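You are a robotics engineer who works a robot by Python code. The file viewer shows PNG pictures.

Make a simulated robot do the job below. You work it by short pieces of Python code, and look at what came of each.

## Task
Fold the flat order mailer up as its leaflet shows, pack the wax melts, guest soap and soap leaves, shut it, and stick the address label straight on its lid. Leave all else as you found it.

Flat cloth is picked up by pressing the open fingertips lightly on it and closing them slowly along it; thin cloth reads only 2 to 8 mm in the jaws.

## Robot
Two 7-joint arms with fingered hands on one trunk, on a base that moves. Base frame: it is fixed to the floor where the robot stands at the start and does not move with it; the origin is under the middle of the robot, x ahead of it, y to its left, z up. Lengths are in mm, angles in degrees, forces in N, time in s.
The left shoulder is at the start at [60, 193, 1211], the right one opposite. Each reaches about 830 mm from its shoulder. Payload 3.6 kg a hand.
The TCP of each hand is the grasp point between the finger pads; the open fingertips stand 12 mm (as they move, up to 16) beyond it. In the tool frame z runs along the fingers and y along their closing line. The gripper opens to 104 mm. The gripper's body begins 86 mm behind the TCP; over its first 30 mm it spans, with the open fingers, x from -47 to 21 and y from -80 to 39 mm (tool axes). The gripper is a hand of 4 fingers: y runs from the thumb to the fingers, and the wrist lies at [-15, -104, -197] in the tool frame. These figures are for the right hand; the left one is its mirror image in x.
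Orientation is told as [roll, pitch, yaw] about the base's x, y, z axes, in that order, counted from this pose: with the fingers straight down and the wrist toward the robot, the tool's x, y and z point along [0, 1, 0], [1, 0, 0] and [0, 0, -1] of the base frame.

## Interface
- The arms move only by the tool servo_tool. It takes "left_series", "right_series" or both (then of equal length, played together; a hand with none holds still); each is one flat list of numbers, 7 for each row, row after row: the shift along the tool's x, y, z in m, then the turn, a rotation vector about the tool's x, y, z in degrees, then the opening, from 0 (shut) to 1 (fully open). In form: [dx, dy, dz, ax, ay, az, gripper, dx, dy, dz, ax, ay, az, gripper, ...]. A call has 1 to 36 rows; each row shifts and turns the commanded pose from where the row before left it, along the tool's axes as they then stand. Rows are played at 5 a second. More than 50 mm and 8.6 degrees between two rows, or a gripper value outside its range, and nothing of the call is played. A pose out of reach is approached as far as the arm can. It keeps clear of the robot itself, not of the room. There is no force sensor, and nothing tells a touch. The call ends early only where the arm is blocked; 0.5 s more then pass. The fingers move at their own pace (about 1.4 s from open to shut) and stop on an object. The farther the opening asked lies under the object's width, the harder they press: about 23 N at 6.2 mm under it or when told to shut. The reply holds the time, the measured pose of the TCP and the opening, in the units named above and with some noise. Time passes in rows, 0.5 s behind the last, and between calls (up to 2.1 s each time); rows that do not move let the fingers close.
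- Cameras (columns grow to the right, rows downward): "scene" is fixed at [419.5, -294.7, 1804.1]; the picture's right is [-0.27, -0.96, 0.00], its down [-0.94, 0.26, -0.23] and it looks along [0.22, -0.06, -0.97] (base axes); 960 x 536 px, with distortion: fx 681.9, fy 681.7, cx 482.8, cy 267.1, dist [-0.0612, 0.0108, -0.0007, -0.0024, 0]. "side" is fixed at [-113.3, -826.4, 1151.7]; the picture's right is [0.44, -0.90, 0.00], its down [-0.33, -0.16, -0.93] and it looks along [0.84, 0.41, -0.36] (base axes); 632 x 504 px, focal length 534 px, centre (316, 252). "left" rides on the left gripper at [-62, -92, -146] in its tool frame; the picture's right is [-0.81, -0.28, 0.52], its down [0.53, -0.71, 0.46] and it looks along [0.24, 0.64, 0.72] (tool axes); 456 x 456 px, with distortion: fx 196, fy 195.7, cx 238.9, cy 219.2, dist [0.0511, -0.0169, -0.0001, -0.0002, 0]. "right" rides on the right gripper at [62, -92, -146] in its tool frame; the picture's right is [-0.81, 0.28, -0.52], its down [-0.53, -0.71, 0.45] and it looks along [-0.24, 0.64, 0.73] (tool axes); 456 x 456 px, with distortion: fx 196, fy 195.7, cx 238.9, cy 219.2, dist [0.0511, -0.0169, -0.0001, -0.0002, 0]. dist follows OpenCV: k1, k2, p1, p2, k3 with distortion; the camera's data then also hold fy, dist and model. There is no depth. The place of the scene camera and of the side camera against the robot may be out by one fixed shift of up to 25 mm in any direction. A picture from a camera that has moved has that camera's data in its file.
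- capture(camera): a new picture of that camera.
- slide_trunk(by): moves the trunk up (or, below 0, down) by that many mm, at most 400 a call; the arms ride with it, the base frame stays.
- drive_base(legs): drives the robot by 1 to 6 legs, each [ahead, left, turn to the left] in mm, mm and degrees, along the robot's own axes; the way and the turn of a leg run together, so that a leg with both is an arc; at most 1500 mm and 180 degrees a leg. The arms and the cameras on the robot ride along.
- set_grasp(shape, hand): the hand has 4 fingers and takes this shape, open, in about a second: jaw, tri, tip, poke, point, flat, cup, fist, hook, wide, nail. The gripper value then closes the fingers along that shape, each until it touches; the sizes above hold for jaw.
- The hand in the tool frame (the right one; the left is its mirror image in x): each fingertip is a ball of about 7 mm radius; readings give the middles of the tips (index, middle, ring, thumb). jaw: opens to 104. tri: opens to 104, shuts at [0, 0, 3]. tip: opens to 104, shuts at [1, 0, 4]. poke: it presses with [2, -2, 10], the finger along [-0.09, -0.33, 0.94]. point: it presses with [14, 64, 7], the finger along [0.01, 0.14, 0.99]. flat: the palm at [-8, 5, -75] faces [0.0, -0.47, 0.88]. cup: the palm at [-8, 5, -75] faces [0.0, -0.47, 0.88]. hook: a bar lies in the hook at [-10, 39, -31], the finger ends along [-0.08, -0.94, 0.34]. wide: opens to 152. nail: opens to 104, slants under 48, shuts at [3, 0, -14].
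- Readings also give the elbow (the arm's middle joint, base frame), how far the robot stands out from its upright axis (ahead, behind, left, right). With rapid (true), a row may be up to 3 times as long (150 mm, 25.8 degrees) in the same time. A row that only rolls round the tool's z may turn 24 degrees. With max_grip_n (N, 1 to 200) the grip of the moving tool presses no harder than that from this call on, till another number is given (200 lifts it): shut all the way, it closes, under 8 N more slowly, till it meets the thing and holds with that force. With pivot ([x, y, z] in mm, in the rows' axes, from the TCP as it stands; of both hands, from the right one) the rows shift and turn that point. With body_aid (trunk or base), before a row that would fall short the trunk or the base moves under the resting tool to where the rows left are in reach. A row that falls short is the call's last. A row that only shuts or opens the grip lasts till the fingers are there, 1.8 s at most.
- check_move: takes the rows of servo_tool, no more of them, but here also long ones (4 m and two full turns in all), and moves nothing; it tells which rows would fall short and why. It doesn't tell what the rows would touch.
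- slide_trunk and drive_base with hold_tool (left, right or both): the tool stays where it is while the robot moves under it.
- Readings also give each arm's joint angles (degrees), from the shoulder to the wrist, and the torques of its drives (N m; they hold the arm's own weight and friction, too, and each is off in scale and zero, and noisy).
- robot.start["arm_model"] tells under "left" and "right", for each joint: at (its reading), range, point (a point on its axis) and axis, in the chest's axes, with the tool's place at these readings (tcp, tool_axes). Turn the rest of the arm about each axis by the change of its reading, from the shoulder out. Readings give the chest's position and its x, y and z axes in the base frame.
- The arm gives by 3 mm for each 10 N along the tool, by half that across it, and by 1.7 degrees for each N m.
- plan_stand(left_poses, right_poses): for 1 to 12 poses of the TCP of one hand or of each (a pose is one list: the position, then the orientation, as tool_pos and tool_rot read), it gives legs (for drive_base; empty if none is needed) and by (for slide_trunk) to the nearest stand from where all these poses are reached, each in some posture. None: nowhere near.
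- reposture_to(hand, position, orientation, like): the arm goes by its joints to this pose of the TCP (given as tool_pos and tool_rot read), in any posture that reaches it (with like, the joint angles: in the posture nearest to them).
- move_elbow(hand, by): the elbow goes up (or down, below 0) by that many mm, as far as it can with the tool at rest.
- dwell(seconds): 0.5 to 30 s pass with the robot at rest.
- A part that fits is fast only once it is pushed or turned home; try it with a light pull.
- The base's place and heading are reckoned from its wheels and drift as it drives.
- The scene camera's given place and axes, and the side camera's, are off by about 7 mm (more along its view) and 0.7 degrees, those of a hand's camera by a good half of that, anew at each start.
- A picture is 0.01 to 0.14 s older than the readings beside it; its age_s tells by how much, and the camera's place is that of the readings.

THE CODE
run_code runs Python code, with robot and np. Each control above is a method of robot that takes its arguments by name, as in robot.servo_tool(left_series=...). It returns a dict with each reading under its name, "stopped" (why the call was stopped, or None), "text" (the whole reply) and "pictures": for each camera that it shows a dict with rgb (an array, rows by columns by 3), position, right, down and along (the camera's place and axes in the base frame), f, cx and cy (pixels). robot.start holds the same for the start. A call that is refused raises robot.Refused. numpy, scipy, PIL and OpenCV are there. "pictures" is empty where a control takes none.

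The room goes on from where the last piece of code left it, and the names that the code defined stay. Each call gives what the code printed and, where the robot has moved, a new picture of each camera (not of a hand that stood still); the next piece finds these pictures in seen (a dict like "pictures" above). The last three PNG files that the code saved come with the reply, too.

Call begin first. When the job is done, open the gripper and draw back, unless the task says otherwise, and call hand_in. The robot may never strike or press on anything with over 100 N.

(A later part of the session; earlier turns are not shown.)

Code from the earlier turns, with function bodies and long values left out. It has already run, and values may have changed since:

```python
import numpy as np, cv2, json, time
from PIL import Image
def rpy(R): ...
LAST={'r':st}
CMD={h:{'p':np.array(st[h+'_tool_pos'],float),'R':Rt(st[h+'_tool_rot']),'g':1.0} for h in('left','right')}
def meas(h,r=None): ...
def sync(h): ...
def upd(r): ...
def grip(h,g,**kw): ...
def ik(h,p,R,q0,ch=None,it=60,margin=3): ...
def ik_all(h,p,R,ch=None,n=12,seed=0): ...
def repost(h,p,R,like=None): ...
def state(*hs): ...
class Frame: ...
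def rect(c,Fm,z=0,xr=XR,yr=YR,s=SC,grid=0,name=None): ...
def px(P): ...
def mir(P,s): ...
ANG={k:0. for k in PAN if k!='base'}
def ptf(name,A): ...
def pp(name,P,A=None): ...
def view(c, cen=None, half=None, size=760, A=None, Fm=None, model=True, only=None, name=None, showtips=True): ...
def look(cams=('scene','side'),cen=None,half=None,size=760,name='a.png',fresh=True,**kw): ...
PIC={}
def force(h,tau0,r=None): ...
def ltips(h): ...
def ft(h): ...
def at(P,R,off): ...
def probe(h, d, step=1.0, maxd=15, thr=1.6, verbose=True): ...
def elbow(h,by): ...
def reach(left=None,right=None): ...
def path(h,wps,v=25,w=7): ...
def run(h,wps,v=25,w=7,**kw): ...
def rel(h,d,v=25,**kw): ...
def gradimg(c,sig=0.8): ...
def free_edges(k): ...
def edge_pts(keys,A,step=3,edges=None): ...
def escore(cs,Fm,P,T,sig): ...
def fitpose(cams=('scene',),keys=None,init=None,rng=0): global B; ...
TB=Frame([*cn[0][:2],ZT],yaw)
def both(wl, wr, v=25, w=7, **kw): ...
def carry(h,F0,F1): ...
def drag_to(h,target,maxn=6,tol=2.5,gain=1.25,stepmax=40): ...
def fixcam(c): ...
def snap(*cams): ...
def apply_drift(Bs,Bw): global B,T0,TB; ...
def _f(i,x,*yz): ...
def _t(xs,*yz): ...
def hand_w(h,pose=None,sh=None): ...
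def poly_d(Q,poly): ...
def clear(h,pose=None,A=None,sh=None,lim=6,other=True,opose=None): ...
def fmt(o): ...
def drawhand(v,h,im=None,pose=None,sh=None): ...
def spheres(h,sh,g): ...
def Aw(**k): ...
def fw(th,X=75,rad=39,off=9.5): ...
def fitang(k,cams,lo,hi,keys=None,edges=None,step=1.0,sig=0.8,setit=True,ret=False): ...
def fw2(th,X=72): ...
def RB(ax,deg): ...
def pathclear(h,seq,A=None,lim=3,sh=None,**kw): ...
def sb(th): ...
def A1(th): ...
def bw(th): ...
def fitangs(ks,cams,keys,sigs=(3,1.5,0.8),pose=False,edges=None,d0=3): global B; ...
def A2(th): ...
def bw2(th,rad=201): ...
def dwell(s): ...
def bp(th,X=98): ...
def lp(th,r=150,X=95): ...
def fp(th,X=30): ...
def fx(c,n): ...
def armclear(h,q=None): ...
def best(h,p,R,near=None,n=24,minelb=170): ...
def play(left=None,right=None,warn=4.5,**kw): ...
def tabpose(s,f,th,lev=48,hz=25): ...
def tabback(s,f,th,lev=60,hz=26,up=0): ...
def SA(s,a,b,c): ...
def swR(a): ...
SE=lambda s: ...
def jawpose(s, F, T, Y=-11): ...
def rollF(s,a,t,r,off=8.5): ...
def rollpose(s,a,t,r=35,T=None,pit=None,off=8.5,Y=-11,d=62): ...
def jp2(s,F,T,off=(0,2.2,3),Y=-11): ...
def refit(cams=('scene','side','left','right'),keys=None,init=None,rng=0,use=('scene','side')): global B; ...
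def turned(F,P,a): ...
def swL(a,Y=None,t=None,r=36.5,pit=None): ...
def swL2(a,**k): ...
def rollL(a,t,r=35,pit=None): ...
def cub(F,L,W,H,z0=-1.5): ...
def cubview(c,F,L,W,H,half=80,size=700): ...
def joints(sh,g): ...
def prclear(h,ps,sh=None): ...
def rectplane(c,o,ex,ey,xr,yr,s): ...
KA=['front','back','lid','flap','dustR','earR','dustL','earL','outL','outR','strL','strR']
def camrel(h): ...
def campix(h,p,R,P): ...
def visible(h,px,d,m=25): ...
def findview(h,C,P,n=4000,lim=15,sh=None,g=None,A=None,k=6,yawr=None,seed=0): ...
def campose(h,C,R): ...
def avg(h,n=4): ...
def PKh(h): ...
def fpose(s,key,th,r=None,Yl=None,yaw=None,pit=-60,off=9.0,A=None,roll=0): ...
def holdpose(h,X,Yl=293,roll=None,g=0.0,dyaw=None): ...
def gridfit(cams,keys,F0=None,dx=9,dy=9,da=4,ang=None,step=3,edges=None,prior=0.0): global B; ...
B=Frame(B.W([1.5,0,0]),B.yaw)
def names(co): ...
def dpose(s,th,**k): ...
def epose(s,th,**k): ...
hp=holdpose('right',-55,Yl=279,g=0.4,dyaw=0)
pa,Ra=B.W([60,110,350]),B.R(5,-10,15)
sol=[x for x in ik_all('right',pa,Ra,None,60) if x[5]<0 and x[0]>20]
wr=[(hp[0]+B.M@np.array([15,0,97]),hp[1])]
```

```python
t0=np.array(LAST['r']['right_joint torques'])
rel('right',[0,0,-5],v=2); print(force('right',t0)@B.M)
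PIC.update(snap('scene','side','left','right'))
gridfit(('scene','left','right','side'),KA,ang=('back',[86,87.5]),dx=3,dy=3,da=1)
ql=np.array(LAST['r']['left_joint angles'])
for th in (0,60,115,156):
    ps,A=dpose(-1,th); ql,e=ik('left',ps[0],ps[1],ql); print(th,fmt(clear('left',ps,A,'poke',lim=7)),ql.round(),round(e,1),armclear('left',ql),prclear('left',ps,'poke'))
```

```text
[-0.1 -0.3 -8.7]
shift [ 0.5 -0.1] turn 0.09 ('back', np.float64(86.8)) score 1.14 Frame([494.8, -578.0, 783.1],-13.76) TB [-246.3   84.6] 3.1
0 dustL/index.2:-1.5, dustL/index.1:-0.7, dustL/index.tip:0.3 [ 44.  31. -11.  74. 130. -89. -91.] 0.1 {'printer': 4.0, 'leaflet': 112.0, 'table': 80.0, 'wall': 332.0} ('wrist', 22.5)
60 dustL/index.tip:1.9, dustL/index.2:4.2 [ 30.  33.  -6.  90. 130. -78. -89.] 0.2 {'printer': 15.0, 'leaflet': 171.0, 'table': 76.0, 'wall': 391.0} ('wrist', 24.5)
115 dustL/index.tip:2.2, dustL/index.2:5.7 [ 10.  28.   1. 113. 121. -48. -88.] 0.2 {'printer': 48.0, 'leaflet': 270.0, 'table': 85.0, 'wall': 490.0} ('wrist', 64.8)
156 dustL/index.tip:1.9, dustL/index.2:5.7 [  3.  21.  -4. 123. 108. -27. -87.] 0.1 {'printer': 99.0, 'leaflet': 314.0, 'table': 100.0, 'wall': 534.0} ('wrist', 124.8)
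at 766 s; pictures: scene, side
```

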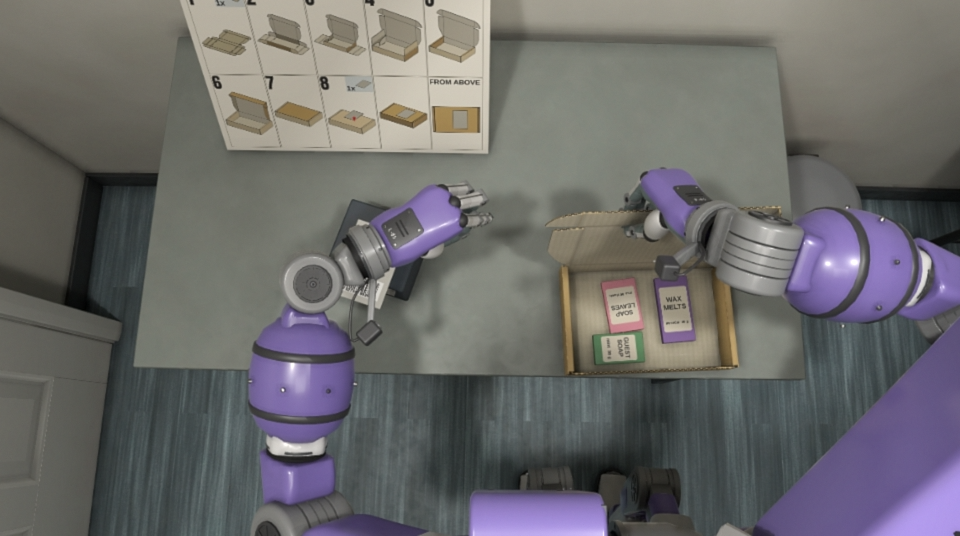

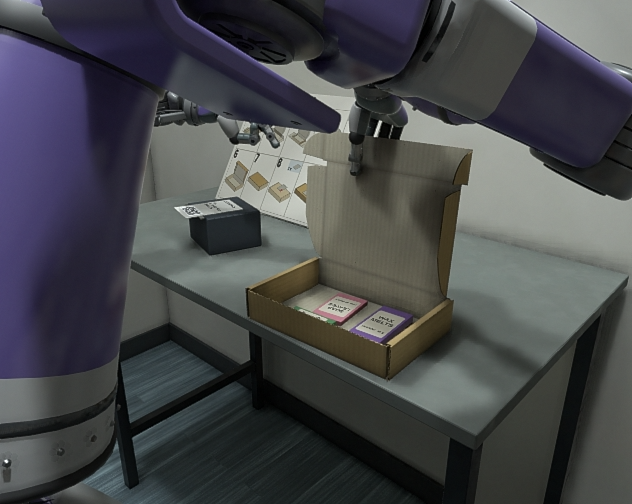

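```python
def dposeL(th,**k):
    return fpose(-1,'dust',th,Yl=226,pit=np.interp(th,[0,90,130],[-47,-50,-58]),yaw=np.interp(th,[0,60,100,140,160],[92,85,68,50,42]),**k)
ql=np.array(LAST['r']['left_joint angles'])
for th in (0,30,60,90,115,135,156):
    ps,A=dposeL(th); ql,e=ik('left',ps[0],ps[1],ql); print(th,fmt(clear('left',ps,A,'poke',lim=7)),ql.round(),round(e,1),armclear('left',ql)['printer'],prclear('left',ps,'poke'))
pd_,Rd,_=dposeL(0)[0]
wl=[(pd_+B.M@np.array([-45,5,25]),Rd),(pd_+B.M@np.array([-30,16,5]),Rd),(pd_+B.M@np.array([0,10,0]),Rd)]
print(pathclear('left',path('left',wl),lim=8))
```

```text
0 dustL/index.1:-2.5, dustL/index.2:-1.8, dustL/index.tip:0.3 [ 45.  37. -15.  84. 123. -82. -83.] 0.3 46.0 ('wrist', 77.6)
30 earL/middle.0:-2.9, dustL/index.tip:1.4, dustL/index.2:1.6, dustL/index.1:2.2 [ 38.  39. -11.  91. 124. -77. -82.] 0.0 48.0 ('wrist', 74.8)
60 earL/ring.0:-1.5, dustL/index.tip:2.2, dustL/index.2:3.7, dustL/index.1:6.5 [ 32.  40.  -9.  98. 124. -72. -81.] 0.0 52.0 ('wrist', 71.9)
90 dustL/index.tip:2.5, dustL/index.2:4.7, earL/ring.0:6.6 [ 19.  39.  -4. 111. 119. -55. -78.] 0.3 68.0 ('wrist', 74.5)
115 dustL/index.tip:2.4, dustL/index.2:5.5 [ 10.  33.  -1. 117. 116. -43. -80.] 0.2 67.0 ('wrist', 81.7)
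135 dustL/index.tip:2.2, dustL/index.2:5.7 [  6.  27.  -2. 121. 112. -35. -83.] 0.1 80.0 ('wrist', 101.8)
156 dustL/index.tip:2.0, dustL/index.2:5.6 [  3.  25.  -6. 125. 103. -23. -80.] 0.1 105.0 ('wrist', 130.2)
dustL/index.1:7.2
at 766 s; pictures: none, as the robot has not moved
```

```python
def dposeL(th,**k):
    return fpose(-1,'dust',th,Yl=np.interp(th,[60,115],[208,218]),pit=np.interp(th,[0,90,130],[-47,-49,-57]),yaw=np.interp(th,[0,60,100,140,160],[94,85,68,50,42]),**k)
ql=np.array(LAST['r']['left_joint angles']); ok=True
for th in (0,15,30,45,60,75,90,115,135,156):
    ps,A=dposeL(th); ql,e=ik('left',ps[0],ps[1],ql); cl=clear('left',ps,A,'poke',lim=7); pc=armclear('left',ql)['printer']
    print(th,fmt(cl),pc); ok&=pc>24 and all(k[0]=='dustL' or v>3 for k,v in cl.items())
pd_,Rd,_=dposeL(0)[0]
wl=[(pd_+B.M@np.array([-45,5,35]),Rd),(pd_+B.M@np.array([-30,16,10]),Rd),(pd_+B.M@np.array([0,11,0]),Rd)]
print(ok,pathclear('left',path('left',wl),lim=8))
if ok:
    run('left',wl,v=15,w=6); print(armclear('left'))
    run('left',[dposeL(th)[0] for th in (0,15,30,45,60,75,90)],v=5,w=3)
    PIC.update(snap('scene','side','left','right'))
    fitang('dustL',('left','right','scene'),50,110)
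    look(('left','right'),cen=[-100,70,150],half=110,name='a.png',fresh=False)
    state()
```

```text
0 dustL/index.1:-2.2, dustL/index.2:-1.5, dustL/index.tip:0.4 33.0
15 dustL/index.1:0.1, dustL/index.2:0.1, dustL/index.tip:0.9 34.0
30 dustL/index.tip:1.5, dustL/index.2:1.7, dustL/index.1:2.3 35.0
45 dustL/index.tip:1.9, dustL/index.2:2.7, dustL/index.1:4.4 38.0
60 dustL/index.tip:2.2, dustL/index.2:3.6, dustL/index.1:6.4 42.0
75 dustL/index.tip:2.4, dustL/index.2:4.2 54.0
90 dustL/index.tip:2.5, dustL/index.2:4.6 59.0
115 dustL/index.tip:2.4, dustL/index.2:5.4 63.0
135 dustL/index.tip:2.2, dustL/index.2:5.7 78.0
156 dustL/index.tip:2.0, dustL/index.2:5.6 103.0
True 
{'printer': 29.0, 'leaflet': 96.0, 'table': 107.0, 'wall': 316.0}
dustL = 72.0  by cam: [('left', 73.0, 0.21), ('right', 69.0, 0.1), ('scene', 67.0, 0.32)]
left [580.4, -465.6, 919.9] [0.0, -49.1, -85.7] err [0.7 2.5 0.7] w 0.2 q [18.2, 35.4, -1.2, 109.7, 115.3, -58.5, -77.1] elb [318.5, -125.0, 950.9]
right [596.1, -548.1, 983.5] [14.9, 2.5, -6.5] err [ 0.3 -1.   2.5] w 0.1 q [89.2, 27.0, -69.0, 122.0, 43.7, -87.6, 79.2] elb [381.2, -853.8, 1089.8]
at 773 s; pictures: scene, left, side, a.png
```

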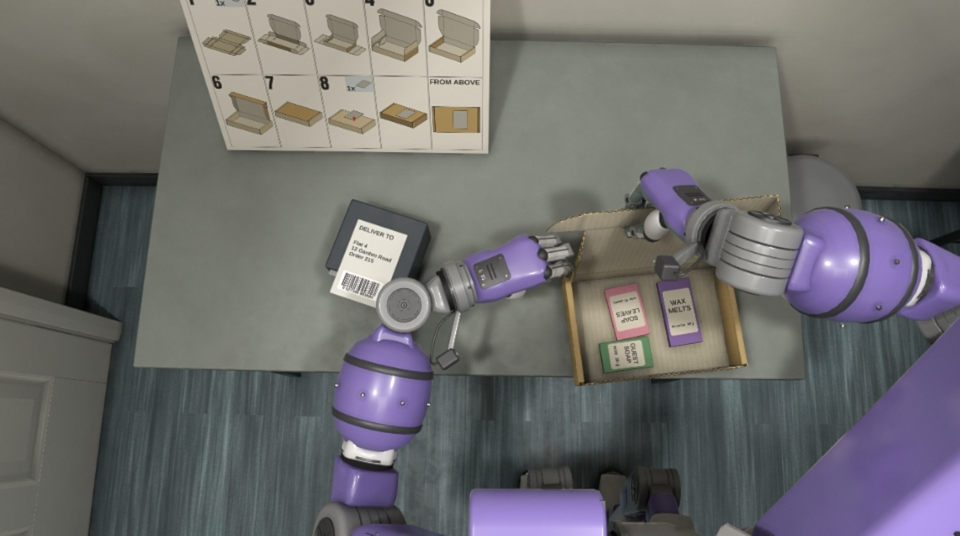

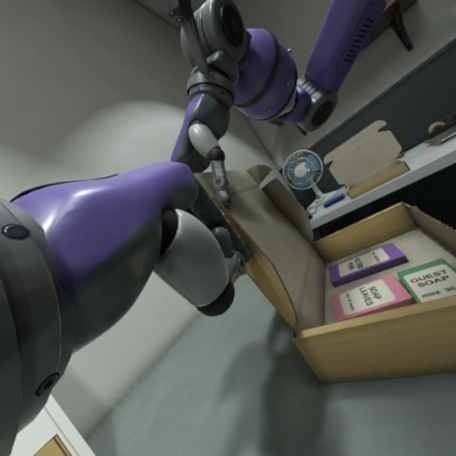

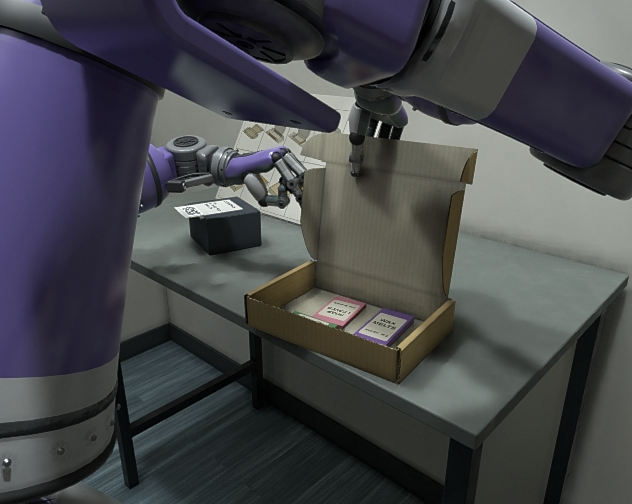

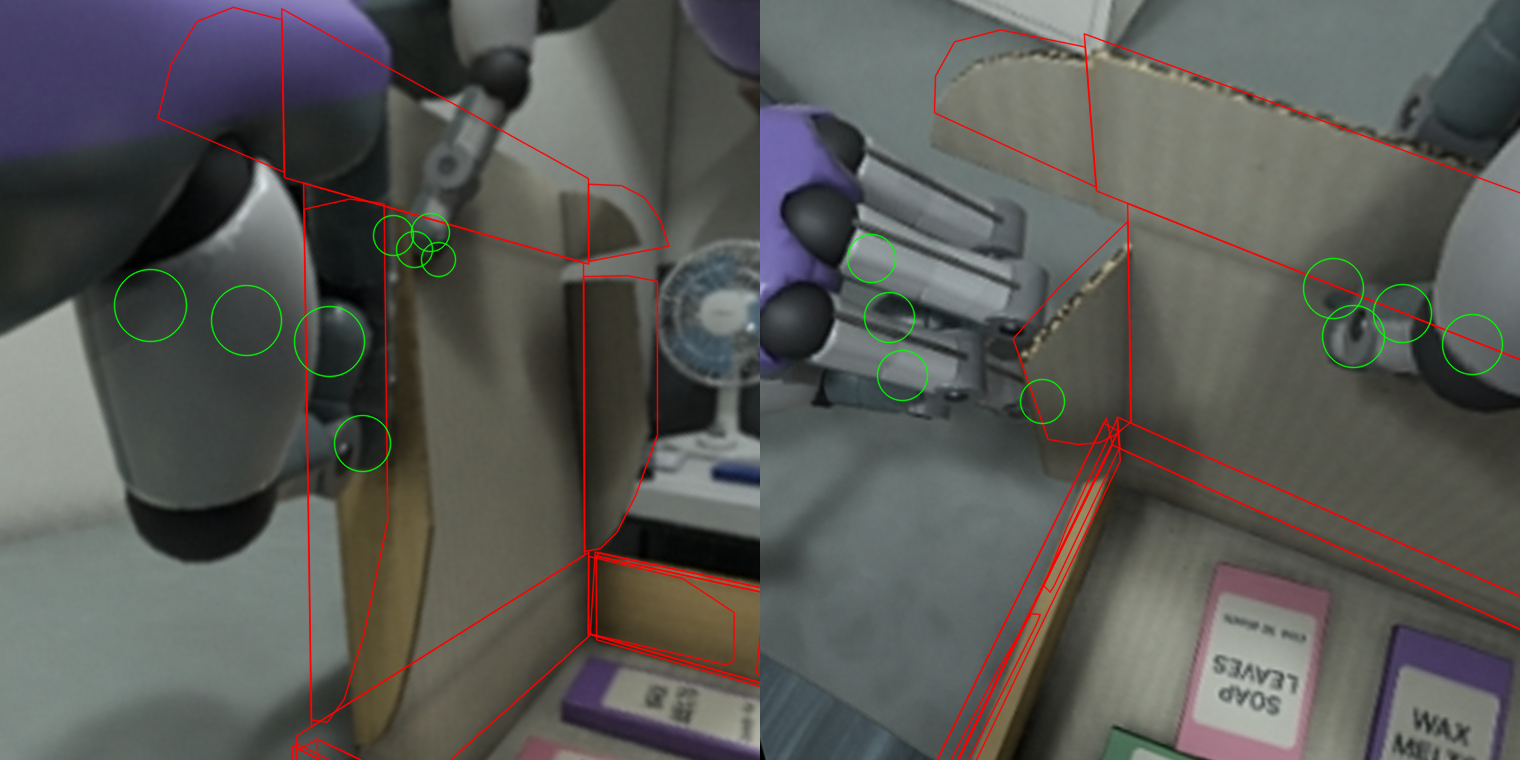

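```python
ANG['dustL']=75
gridfit(('scene','left','right','side'),['front','back','lid','flap','dustR','earR','earL','outL','outR','strL','strR'],F0=turned(B,B.W([-55,85,0]),4),ang=('back',[85,86.5,88]),dx=9,dy=9,da=2)
fitang('dustL',('left','right','scene'),50,110)
look(('left','right'),cen=[-100,70,150],half=110,name='a.png',fresh=False)
look(('scene','side'),cen=[0,30,100],half=200,name='b.png',fresh=False)
print(force('right',t0)@B.M,ltips('left')[0],ltips('right'))
```

```text
shift [ -0.1 -13.1] turn -0.38 ('back', np.float64(82.8)) score 1.05 Frame([484.4, -582.2, 783.1],-10.14) TB [-239.2   75.9] 6.7
dustL = 74.0  by cam: [('left', 76.0, 0.31), ('right', 74.0, 0.19), ('scene', 65.0, 0.32)]
[-2.1  0.4 -6.4] [-128.7   72.7  136. ] [[-60.7 108.1 197.7]
 [-43.8 109.3 194.7]
 [-26.3 108.3 193. ]
 [-53.2  97.6 199.3]]
at 773 s; pictures: a.png, b.png
```

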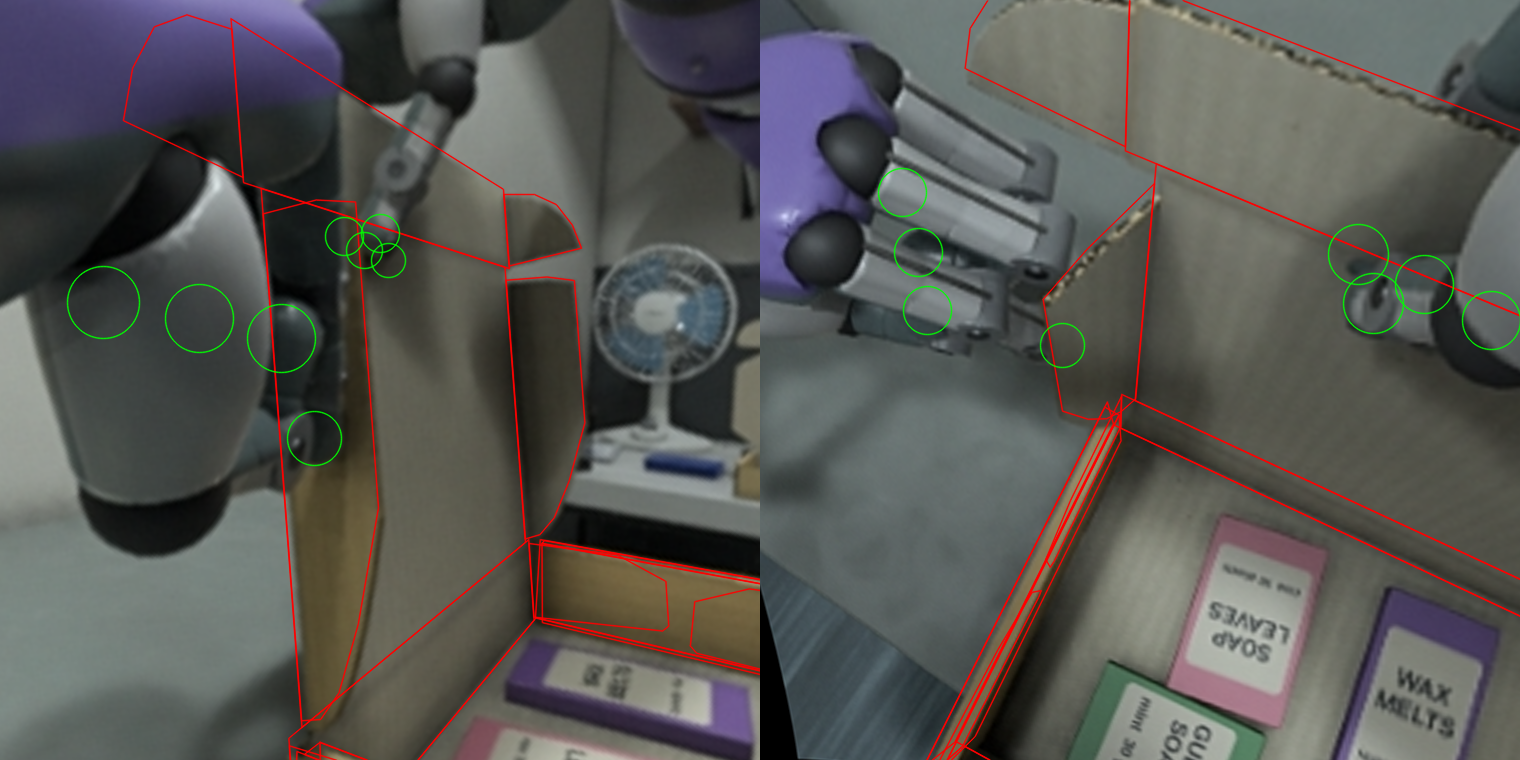

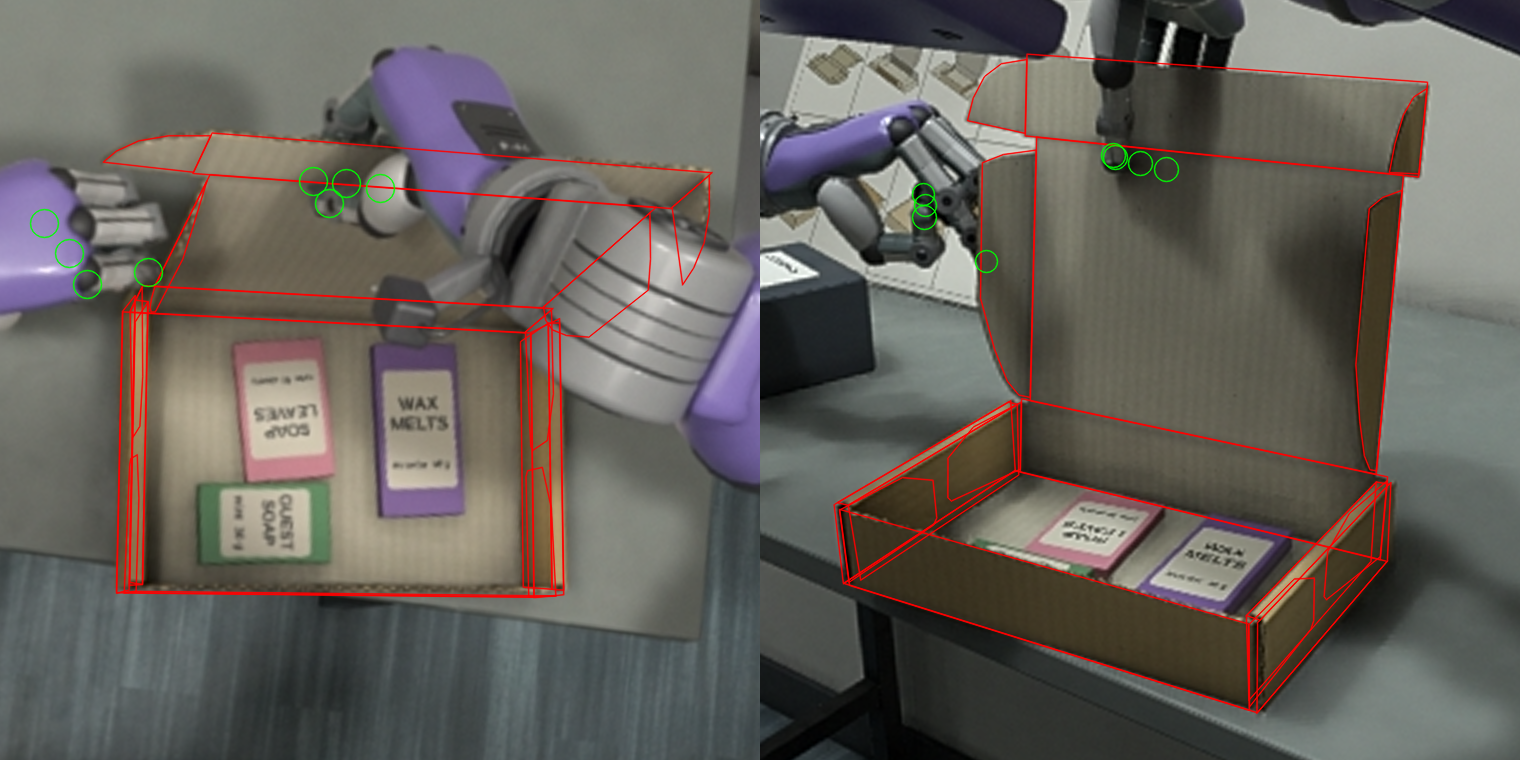

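```python
ANG['back']=83.5
rel('right',[0,0,-1.5],v=2)
run('left',[dposeL(th,r=30)[0] for th in (85,100,115,128,140,150)],v=5,w=3)
PIC.update(snap('scene','side','left','right'))
KR=['front','back','lid','flap','dustR','earR','earL','outL','outR','strL','strR']
gridfit(('scene','left','right','side'),KR,ang=('back',[82,83.5,85,86.5]),dx=6,dy=9,da=2)
fitang('dustL',('left','right','scene'),100,160)
look(('left','right'),cen=[-100,70,150],half=110,name='a.png',fresh=False)
Image.fromarray(rect(PIC['right'],B,z=196,xr=(-150,-60),yr=(30,120),s=8,grid=10)).save('b.png')
state()
```

```text
shift [ 1.4 -1.8] turn -0.00 ('back', np.float64(82.2)) score 1.01 Frame([482.4, -583.2, 783.1],-10.14) TB [-237.7   74.2] 6.7
dustL = 137.0  by cam: [('left', 134.0, 0.45), ('right', 138.0, 0.44), ('scene', 132.0, 0.37)]
left [568.7, -498.2, 924.1] [-0.1, -57.6, -55.9] err [-1.9  2.   1.1] w 0.2 q [-0.3, 18.3, -1.4, 125.9, 98.9, -28.0, -79.4] elb [202.1, -178.0, 926.5]
right [596.5, -547.9, 983.2] [15.1, 2.5, -6.5] err [ 0.7 -0.8  3.7] w 0.1 q [89.1, 27.0, -69.0, 122.0, 43.5, -87.5, 79.1] elb [384.6, -853.9, 1088.6]
at 777 s; pictures: scene, left, side, a.png, b.png
```

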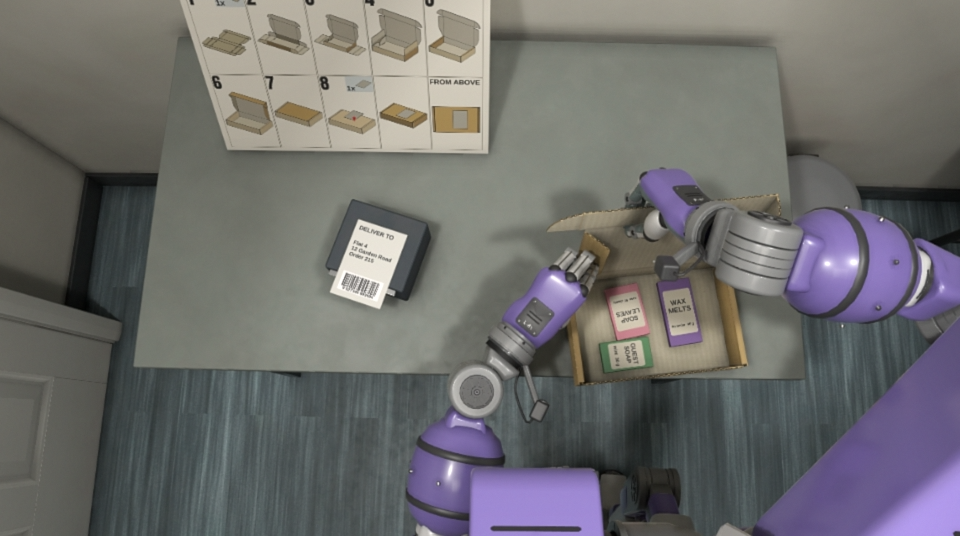

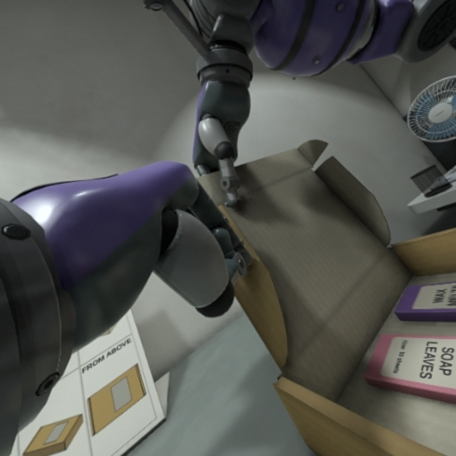

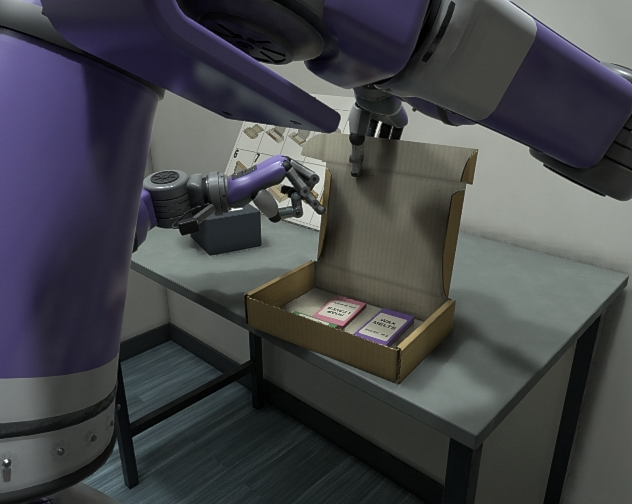

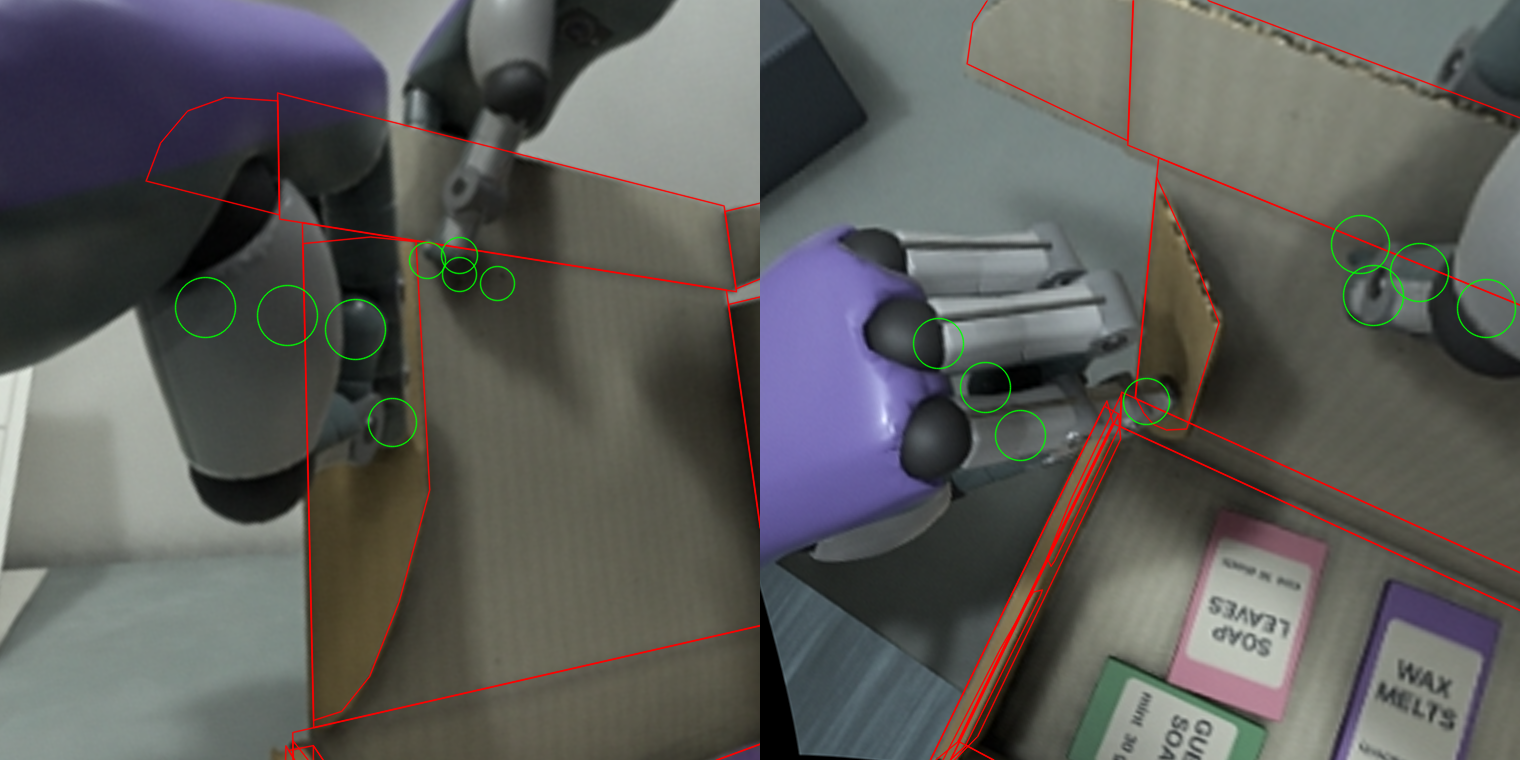

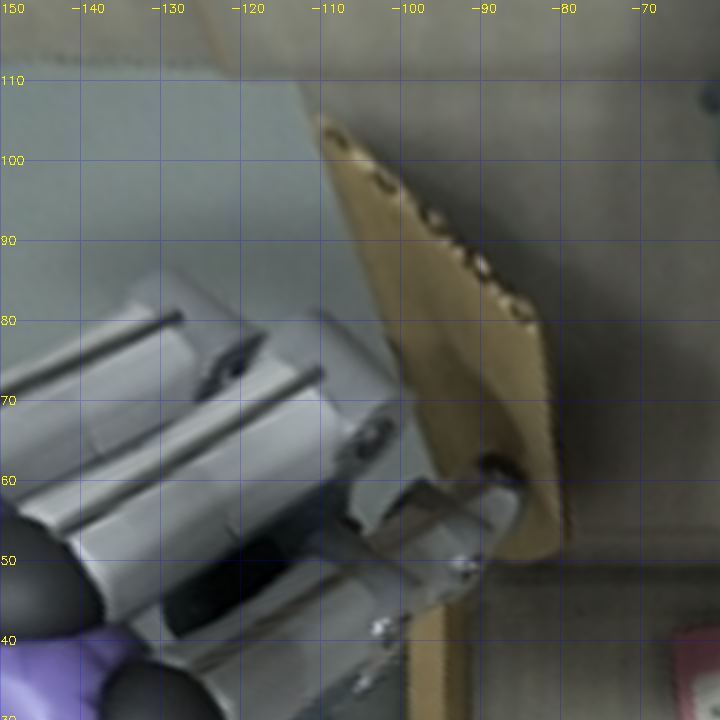

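```python
run('left',[dposeL(th,r=30)[0] for th in (151,135,115,95,78)],v=8,w=4)
PIC.update(snap('scene','side','left','right'))
gridfit(('scene','left','right','side'),KR,ang=('back',[82,83.5]),dx=3,dy=3,da=1)
fitang('dustL',('left','right','scene'),75,115)
im1=rect(PIC['right'],B,z=196,xr=(-160,-70),yr=(35,125),s=8,grid=10)
pe,Re,_=epose(-1,0)[0]
wl=[(CMD['left']['p']+B.M@np.array([-45,0,15]),None),(pe+B.M@np.array([-40,-5,0]),Re),(pe+B.M@np.array([-30,16,0]),Re),(pe+B.M@np.array([0,10,0]),Re)]
print(pathclear('left',path('left',wl),lim=6),armclear('left',ik('left',pe,Re,np.array(LAST['r']['left_joint angles']))[0]))
run('left',wl,v=16,w=6)
run('left',[epose(-1,th)[0] for th in (0,15,30,45,60,75,90,105,120,132,143)],v=5,w=3)
PIC.update(snap('left','right')); c1=PIC['right']
fitang('earL',('left','right'),100,160)
run('left',[epose(-1,th)[0] for th in (125,105,90,75)],v=8,w=4)
PIC.update(snap('scene','left','right','side'))
fitang('earL',('left','right','scene'),70,120)
Image.fromarray(np.hstack([rect(c,B,z=230,xr=(-160,-70),yr=(40,135),s=7.5,grid=10) for c in (c1,PIC['right'])])).save('a.png')
look(('left','right'),cen=[-110,85,215],half=70,name='b.png',fresh=False)
print(B.L(PIC['right']['position']))
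```

```text
shift [0.3 3.4] turn 0.65 ('back', np.float64(83.1)) score 1.01 Frame([485.7, -584.2, 783.1],-9.50) TB [-237.7   77.7] 7.4
dustL = 92.0  by cam: [('left', 98.0, 0.4), ('right', 92.0, 0.19), ('scene', 90.0, 0.48)]
 {'printer': 59.0, 'leaflet': 129.0, 'table': 128.0, 'wall': 349.0}
earL = 138.0  by cam: [('left', 160.0, 0.12), ('right', 138.0, 0.37)]
earL = 96.0  by cam: [('left', 100.0, 0.47), ('right', 96.0, 0.33), ('scene', 74.0, 0.57)]
[-72.5  18.8 363.6]
at 790 s; pictures: scene, left, side, a.png, b.png
```

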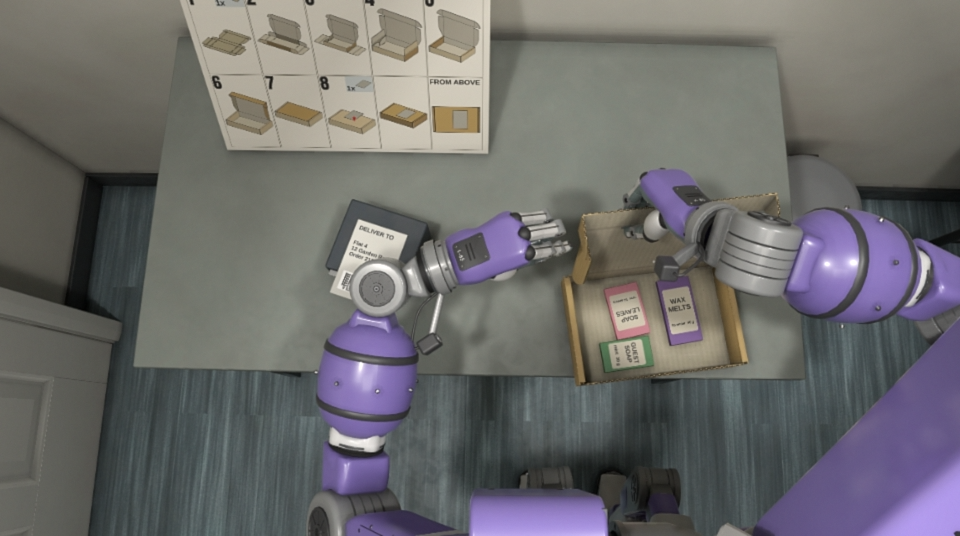

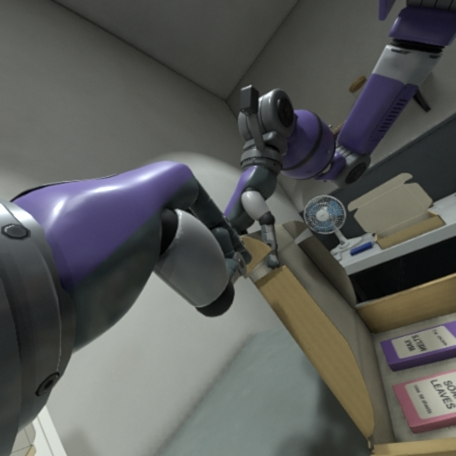

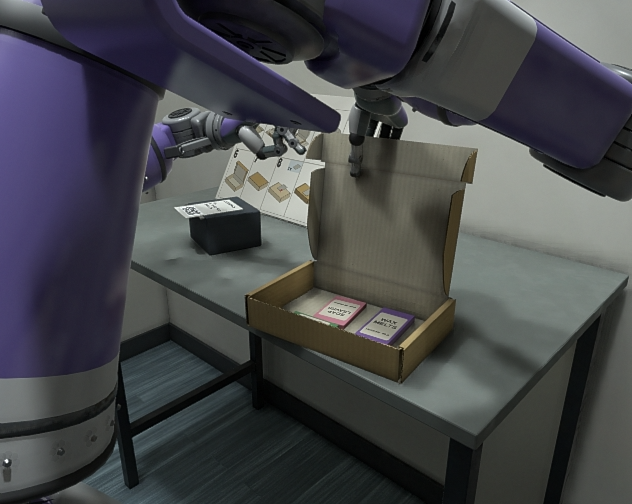

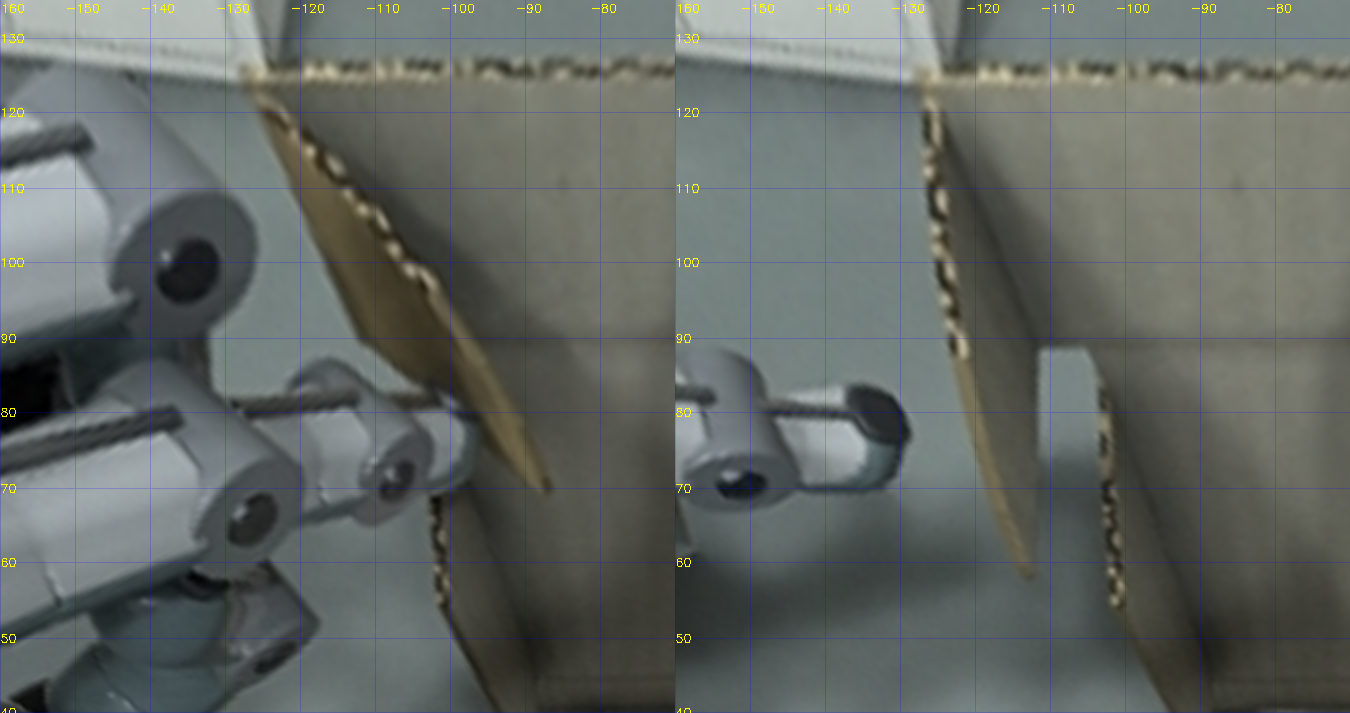

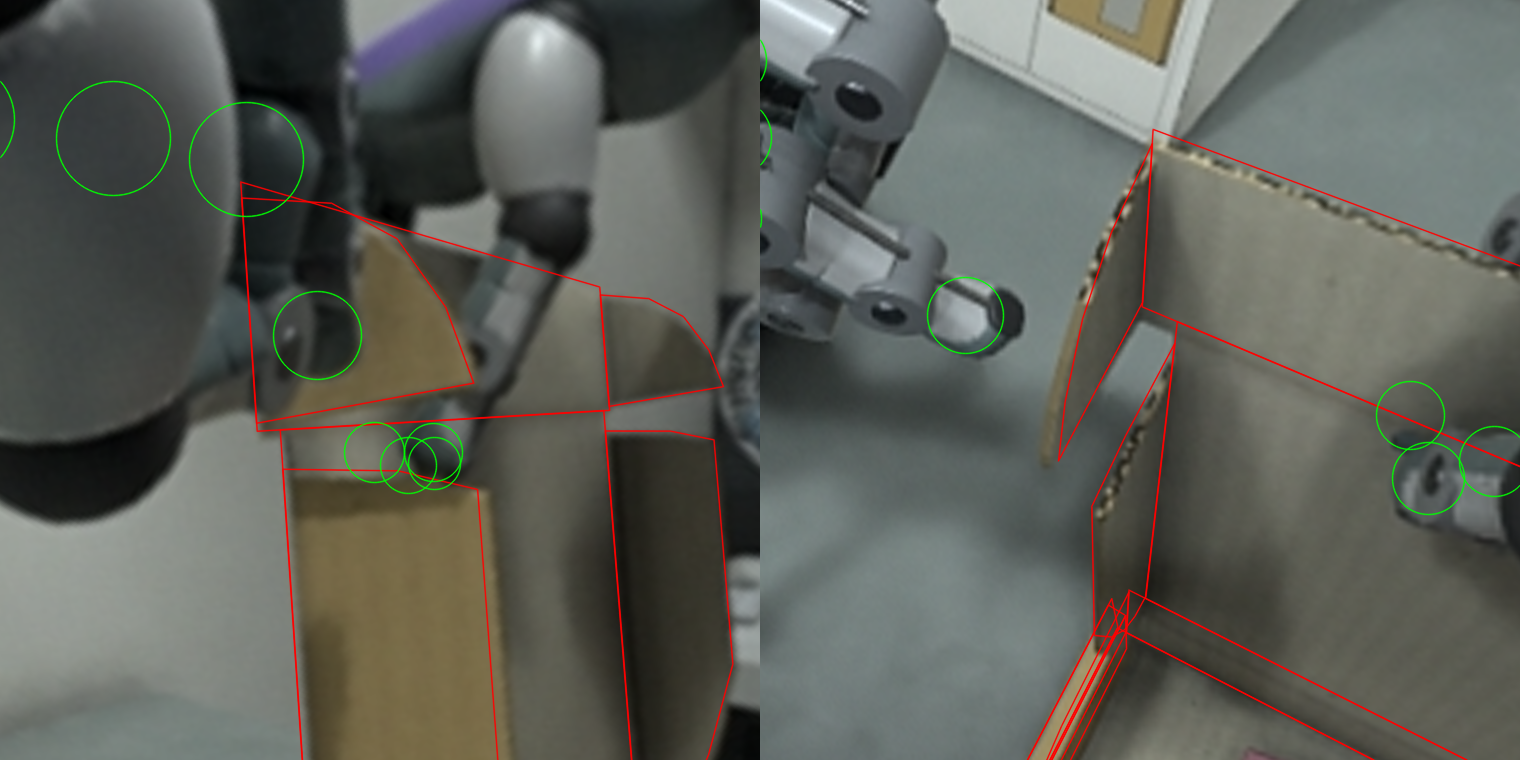

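```python
ANG.update(earL=92.7,dustL=93,earR=89.5,dustR=92.5)
run('left',[(CMD['left']['p']+B.M@np.array([-50,0,10]),None),(B.W([-240,90,200]),B.R(-60,-35))],v=18)
# straighten the lid again and ease the press
run('right',[(CMD['right']['p']+B.M@np.array([0,-12,3.5]),RB([1,0,0],4)@CMD['right']['R'])],v=3,w=1.5)
print(force('right',t0)@B.M, rpy(B.M.T@CMD['right']['R']))
p_before=CMD['right']['p'].copy(); m0=meas('right')[0]
r=upd(robot.drive_base(legs=[[-150,0,0]],hold_tool='right')); print(r['stopped'],r['robot x, y, heading'],TB.L([*r['robot x, y, heading'][:2],783]))
print('tool moved',B.M.T@(meas('right')[0]-m0)); sync('left')
PIC.update(snap('scene','side','left','right'))
gridfit(('scene','side'),KA,ang=('back',[85,86.5,88]),dx=6,dy=6,da=2); Bs=B
gridfit(('left','right'),KA,dx=3,dy=3,da=1); Bw=B
look(('scene','side'),cen=[0,30,100],half=200,name='b.png',fresh=False,Fm=Bs)
state()
```

```text
[ 0.9 -2.3 -5.1] [14.8 -1.1 92.9]
None [11.2, -424.8, -16.3] [-252.6 -422.7   -0.1]
tool moved [ 2.3 -0.2  0.3]
shift [-0.3  1.1] turn 0.70 ('back', np.float64(86.7)) score 0.78 Frame([486.8, -584.1, 783.1],-8.80) TB [-238.1   78.7] 8.1
shift [ 2.8 -0.9] turn -0.77  score 0.49 Frame([485.5, -586.7, 783.1],-9.57) TB [-235.2   78.2] 7.3
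left [468.6, -318.2, 982.9] [0.3, -35.0, -69.5] err [0. 0. 0.] w 0.2 q [1.9, 56.9, 20.0, 122.7, 112.1, -45.3, -53.8] elb [160.1, 11.3, 1046.0]
right [583.8, -546.7, 985.4] [15.0, -1.3, -6.5] err [-0.2 -1.6  2.4] w 0.1 q [93.9, 21.7, -67.9, 92.9, 46.4, -71.4, 61.2] elb [261.1, -793.6, 1108.2]
at 797 s; pictures: scene, right, left, side, b.png
```

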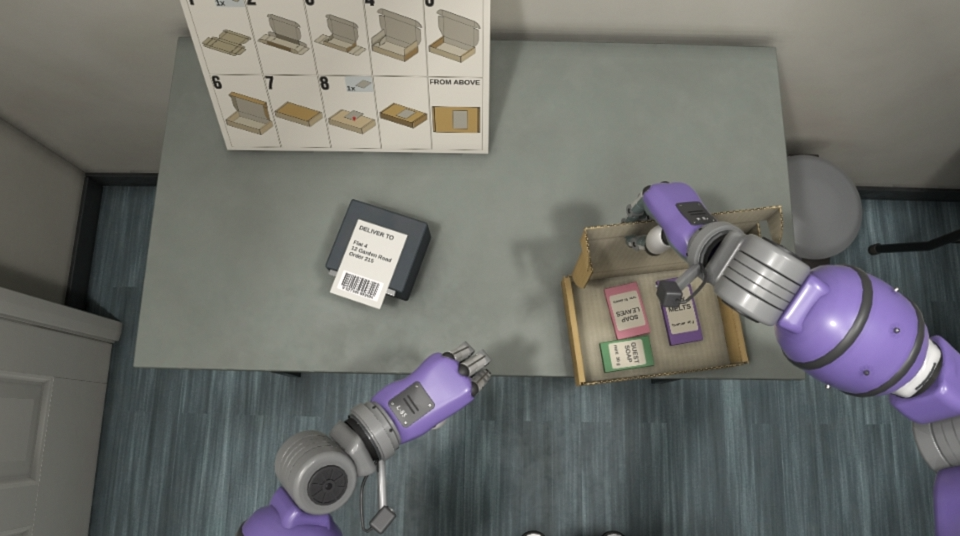

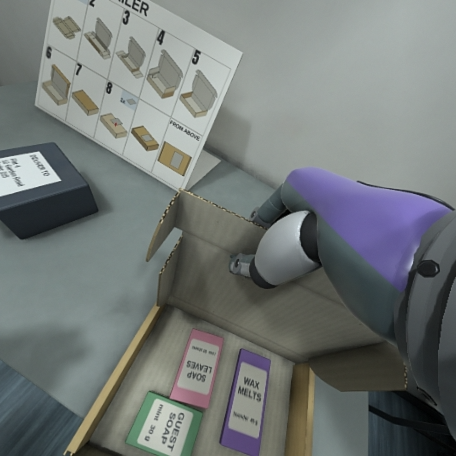

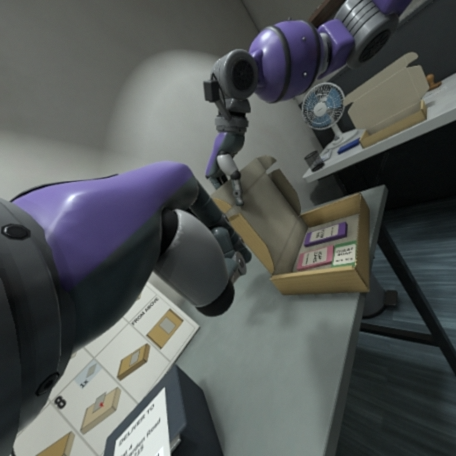

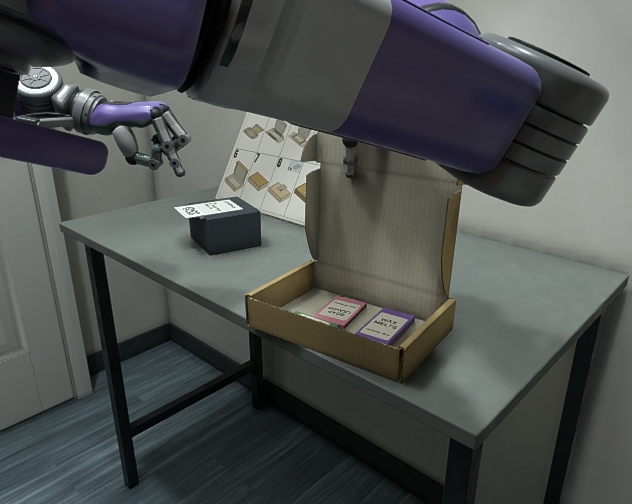

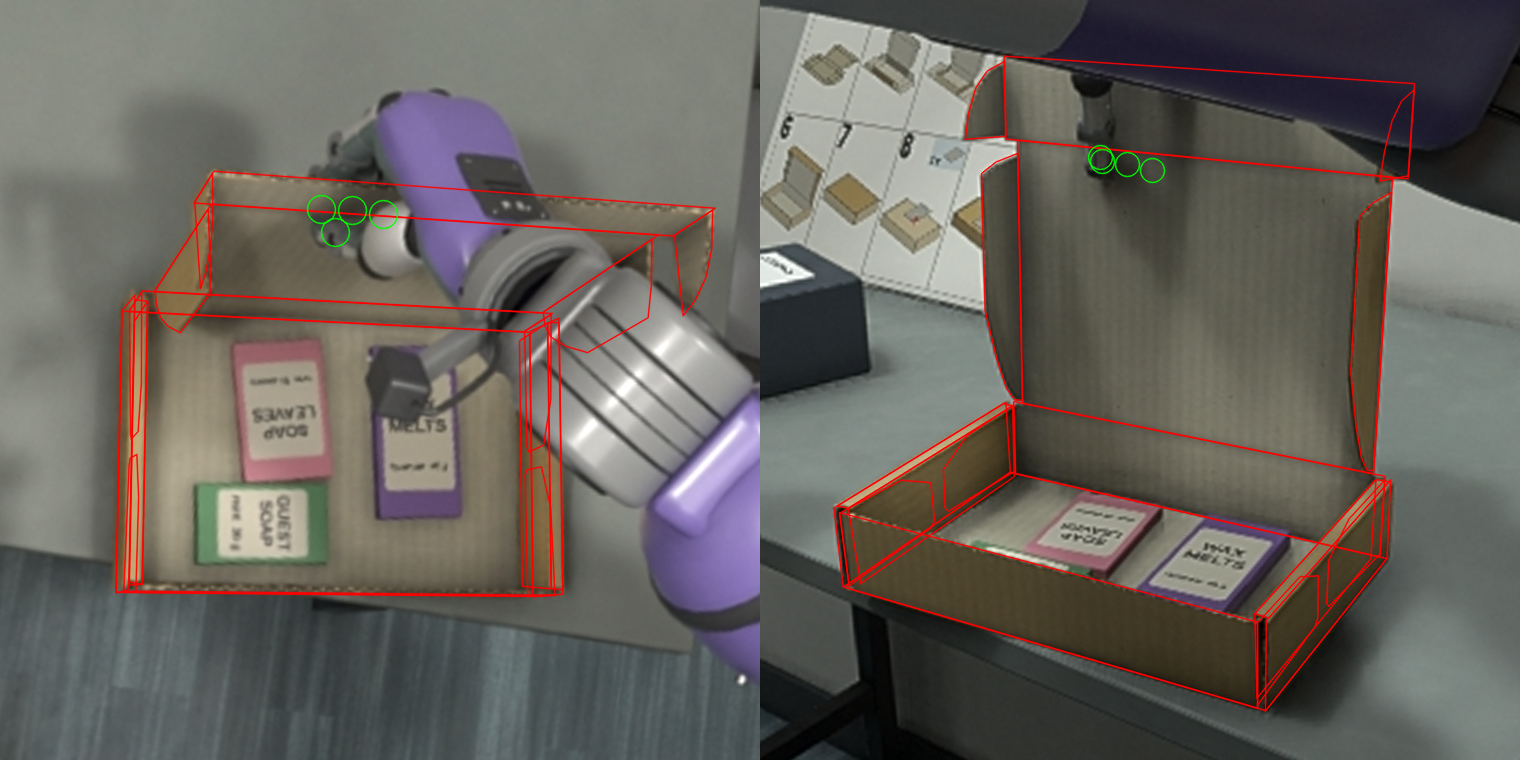

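```python
B=Frame((Bs.O+Bw.O)/2,(Bs.yaw+Bw.yaw)/2)
Rl=B.R(-25,-48); pl=at([-100,-91,22],Rl,PKh('left'))
wl=[(pl+B.M@np.array([-40,-35,70]),Rl),(pl+B.M@np.array([0,-15,0]),Rl),(pl,Rl)]
print(pathclear('left',path('left',wl),lim=8))
run('left',wl,v=20,w=6)
# hand pose relative to the lid
def lidM(A=None,Fm=None):
    Fm=Fm or B; R_,t_=ptf('lid',A or ANG); return Fm.M@R_,Fm.W(t_)
Ml,tl=lidM(); relp=Ml.T@(CMD['right']['p']-tl); relR=Ml.T@CMD['right']['R']; print(relp,Ml.T@(meas('right')[0]-tl))
def onlid(back,lid,Fm=None,dr=0,slack=0):
    Ml,tl=lidM(Aw(back=back,lid=lid),Fm); return (tl+Ml@(relp+np.array([0,dr,0])),RB([1,0,0],-slack)@Ml@relR,0.0)
F1=Frame(TB.W([-246,106,0]),TB.yaw+0.5)
a_=carry('left',B,F1); b_=onlid(90.5,6,F1)
both([(a_[0]+F1.M@np.array([0,2,0]),a_[1])],[b_],v=4,w=1.5)
PIC.update(snap('scene','side','left','right'))
ANG.update(back=90.5,lid=5)
gridfit(('scene','side','right'),KA,F0=F1,ang=('lid',[0,3,6,9]),dx=6,dy=6,da=2)
look(('scene','side'),cen=[0,30,100],half=200,name='b.png',fresh=False)
state(); print(force('right',t0)@B.M)
```

```text
front/index.tip:5.2, front/index.2:7.6
[-55.4 278.9   1.6] [-53.8 281.6   1.8]
shift [-1.1 -2.6] turn 0.00 ('lid', np.float64(6.4)) score 0.73 Frame([513.0, -582.7, 783.1],-16.36) TB [-247.   103.3] 0.5
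left [453.5, -458.9, 805.6] [-0.2, -48.2, -41.0] err [-1.7 -0.7  0.8] w 0.2 q [5.6, 25.4, -20.9, 110.0, 50.1, 3.6, -34.5] elb [93.0, -118.5, 925.4]
right [586.3, -548.1, 984.1] [14.5, -11.5, -13.7] err [-1.5 -0.1  2. ] w 0.1 q [90.2, 22.6, -69.8, 100.8, 28.5, -73.0, 73.9] elb [252.1, -798.2, 1088.6]
[ 1.2 -2.9  2.4]
at 804 s; pictures: scene, right, left, side, b.png
```

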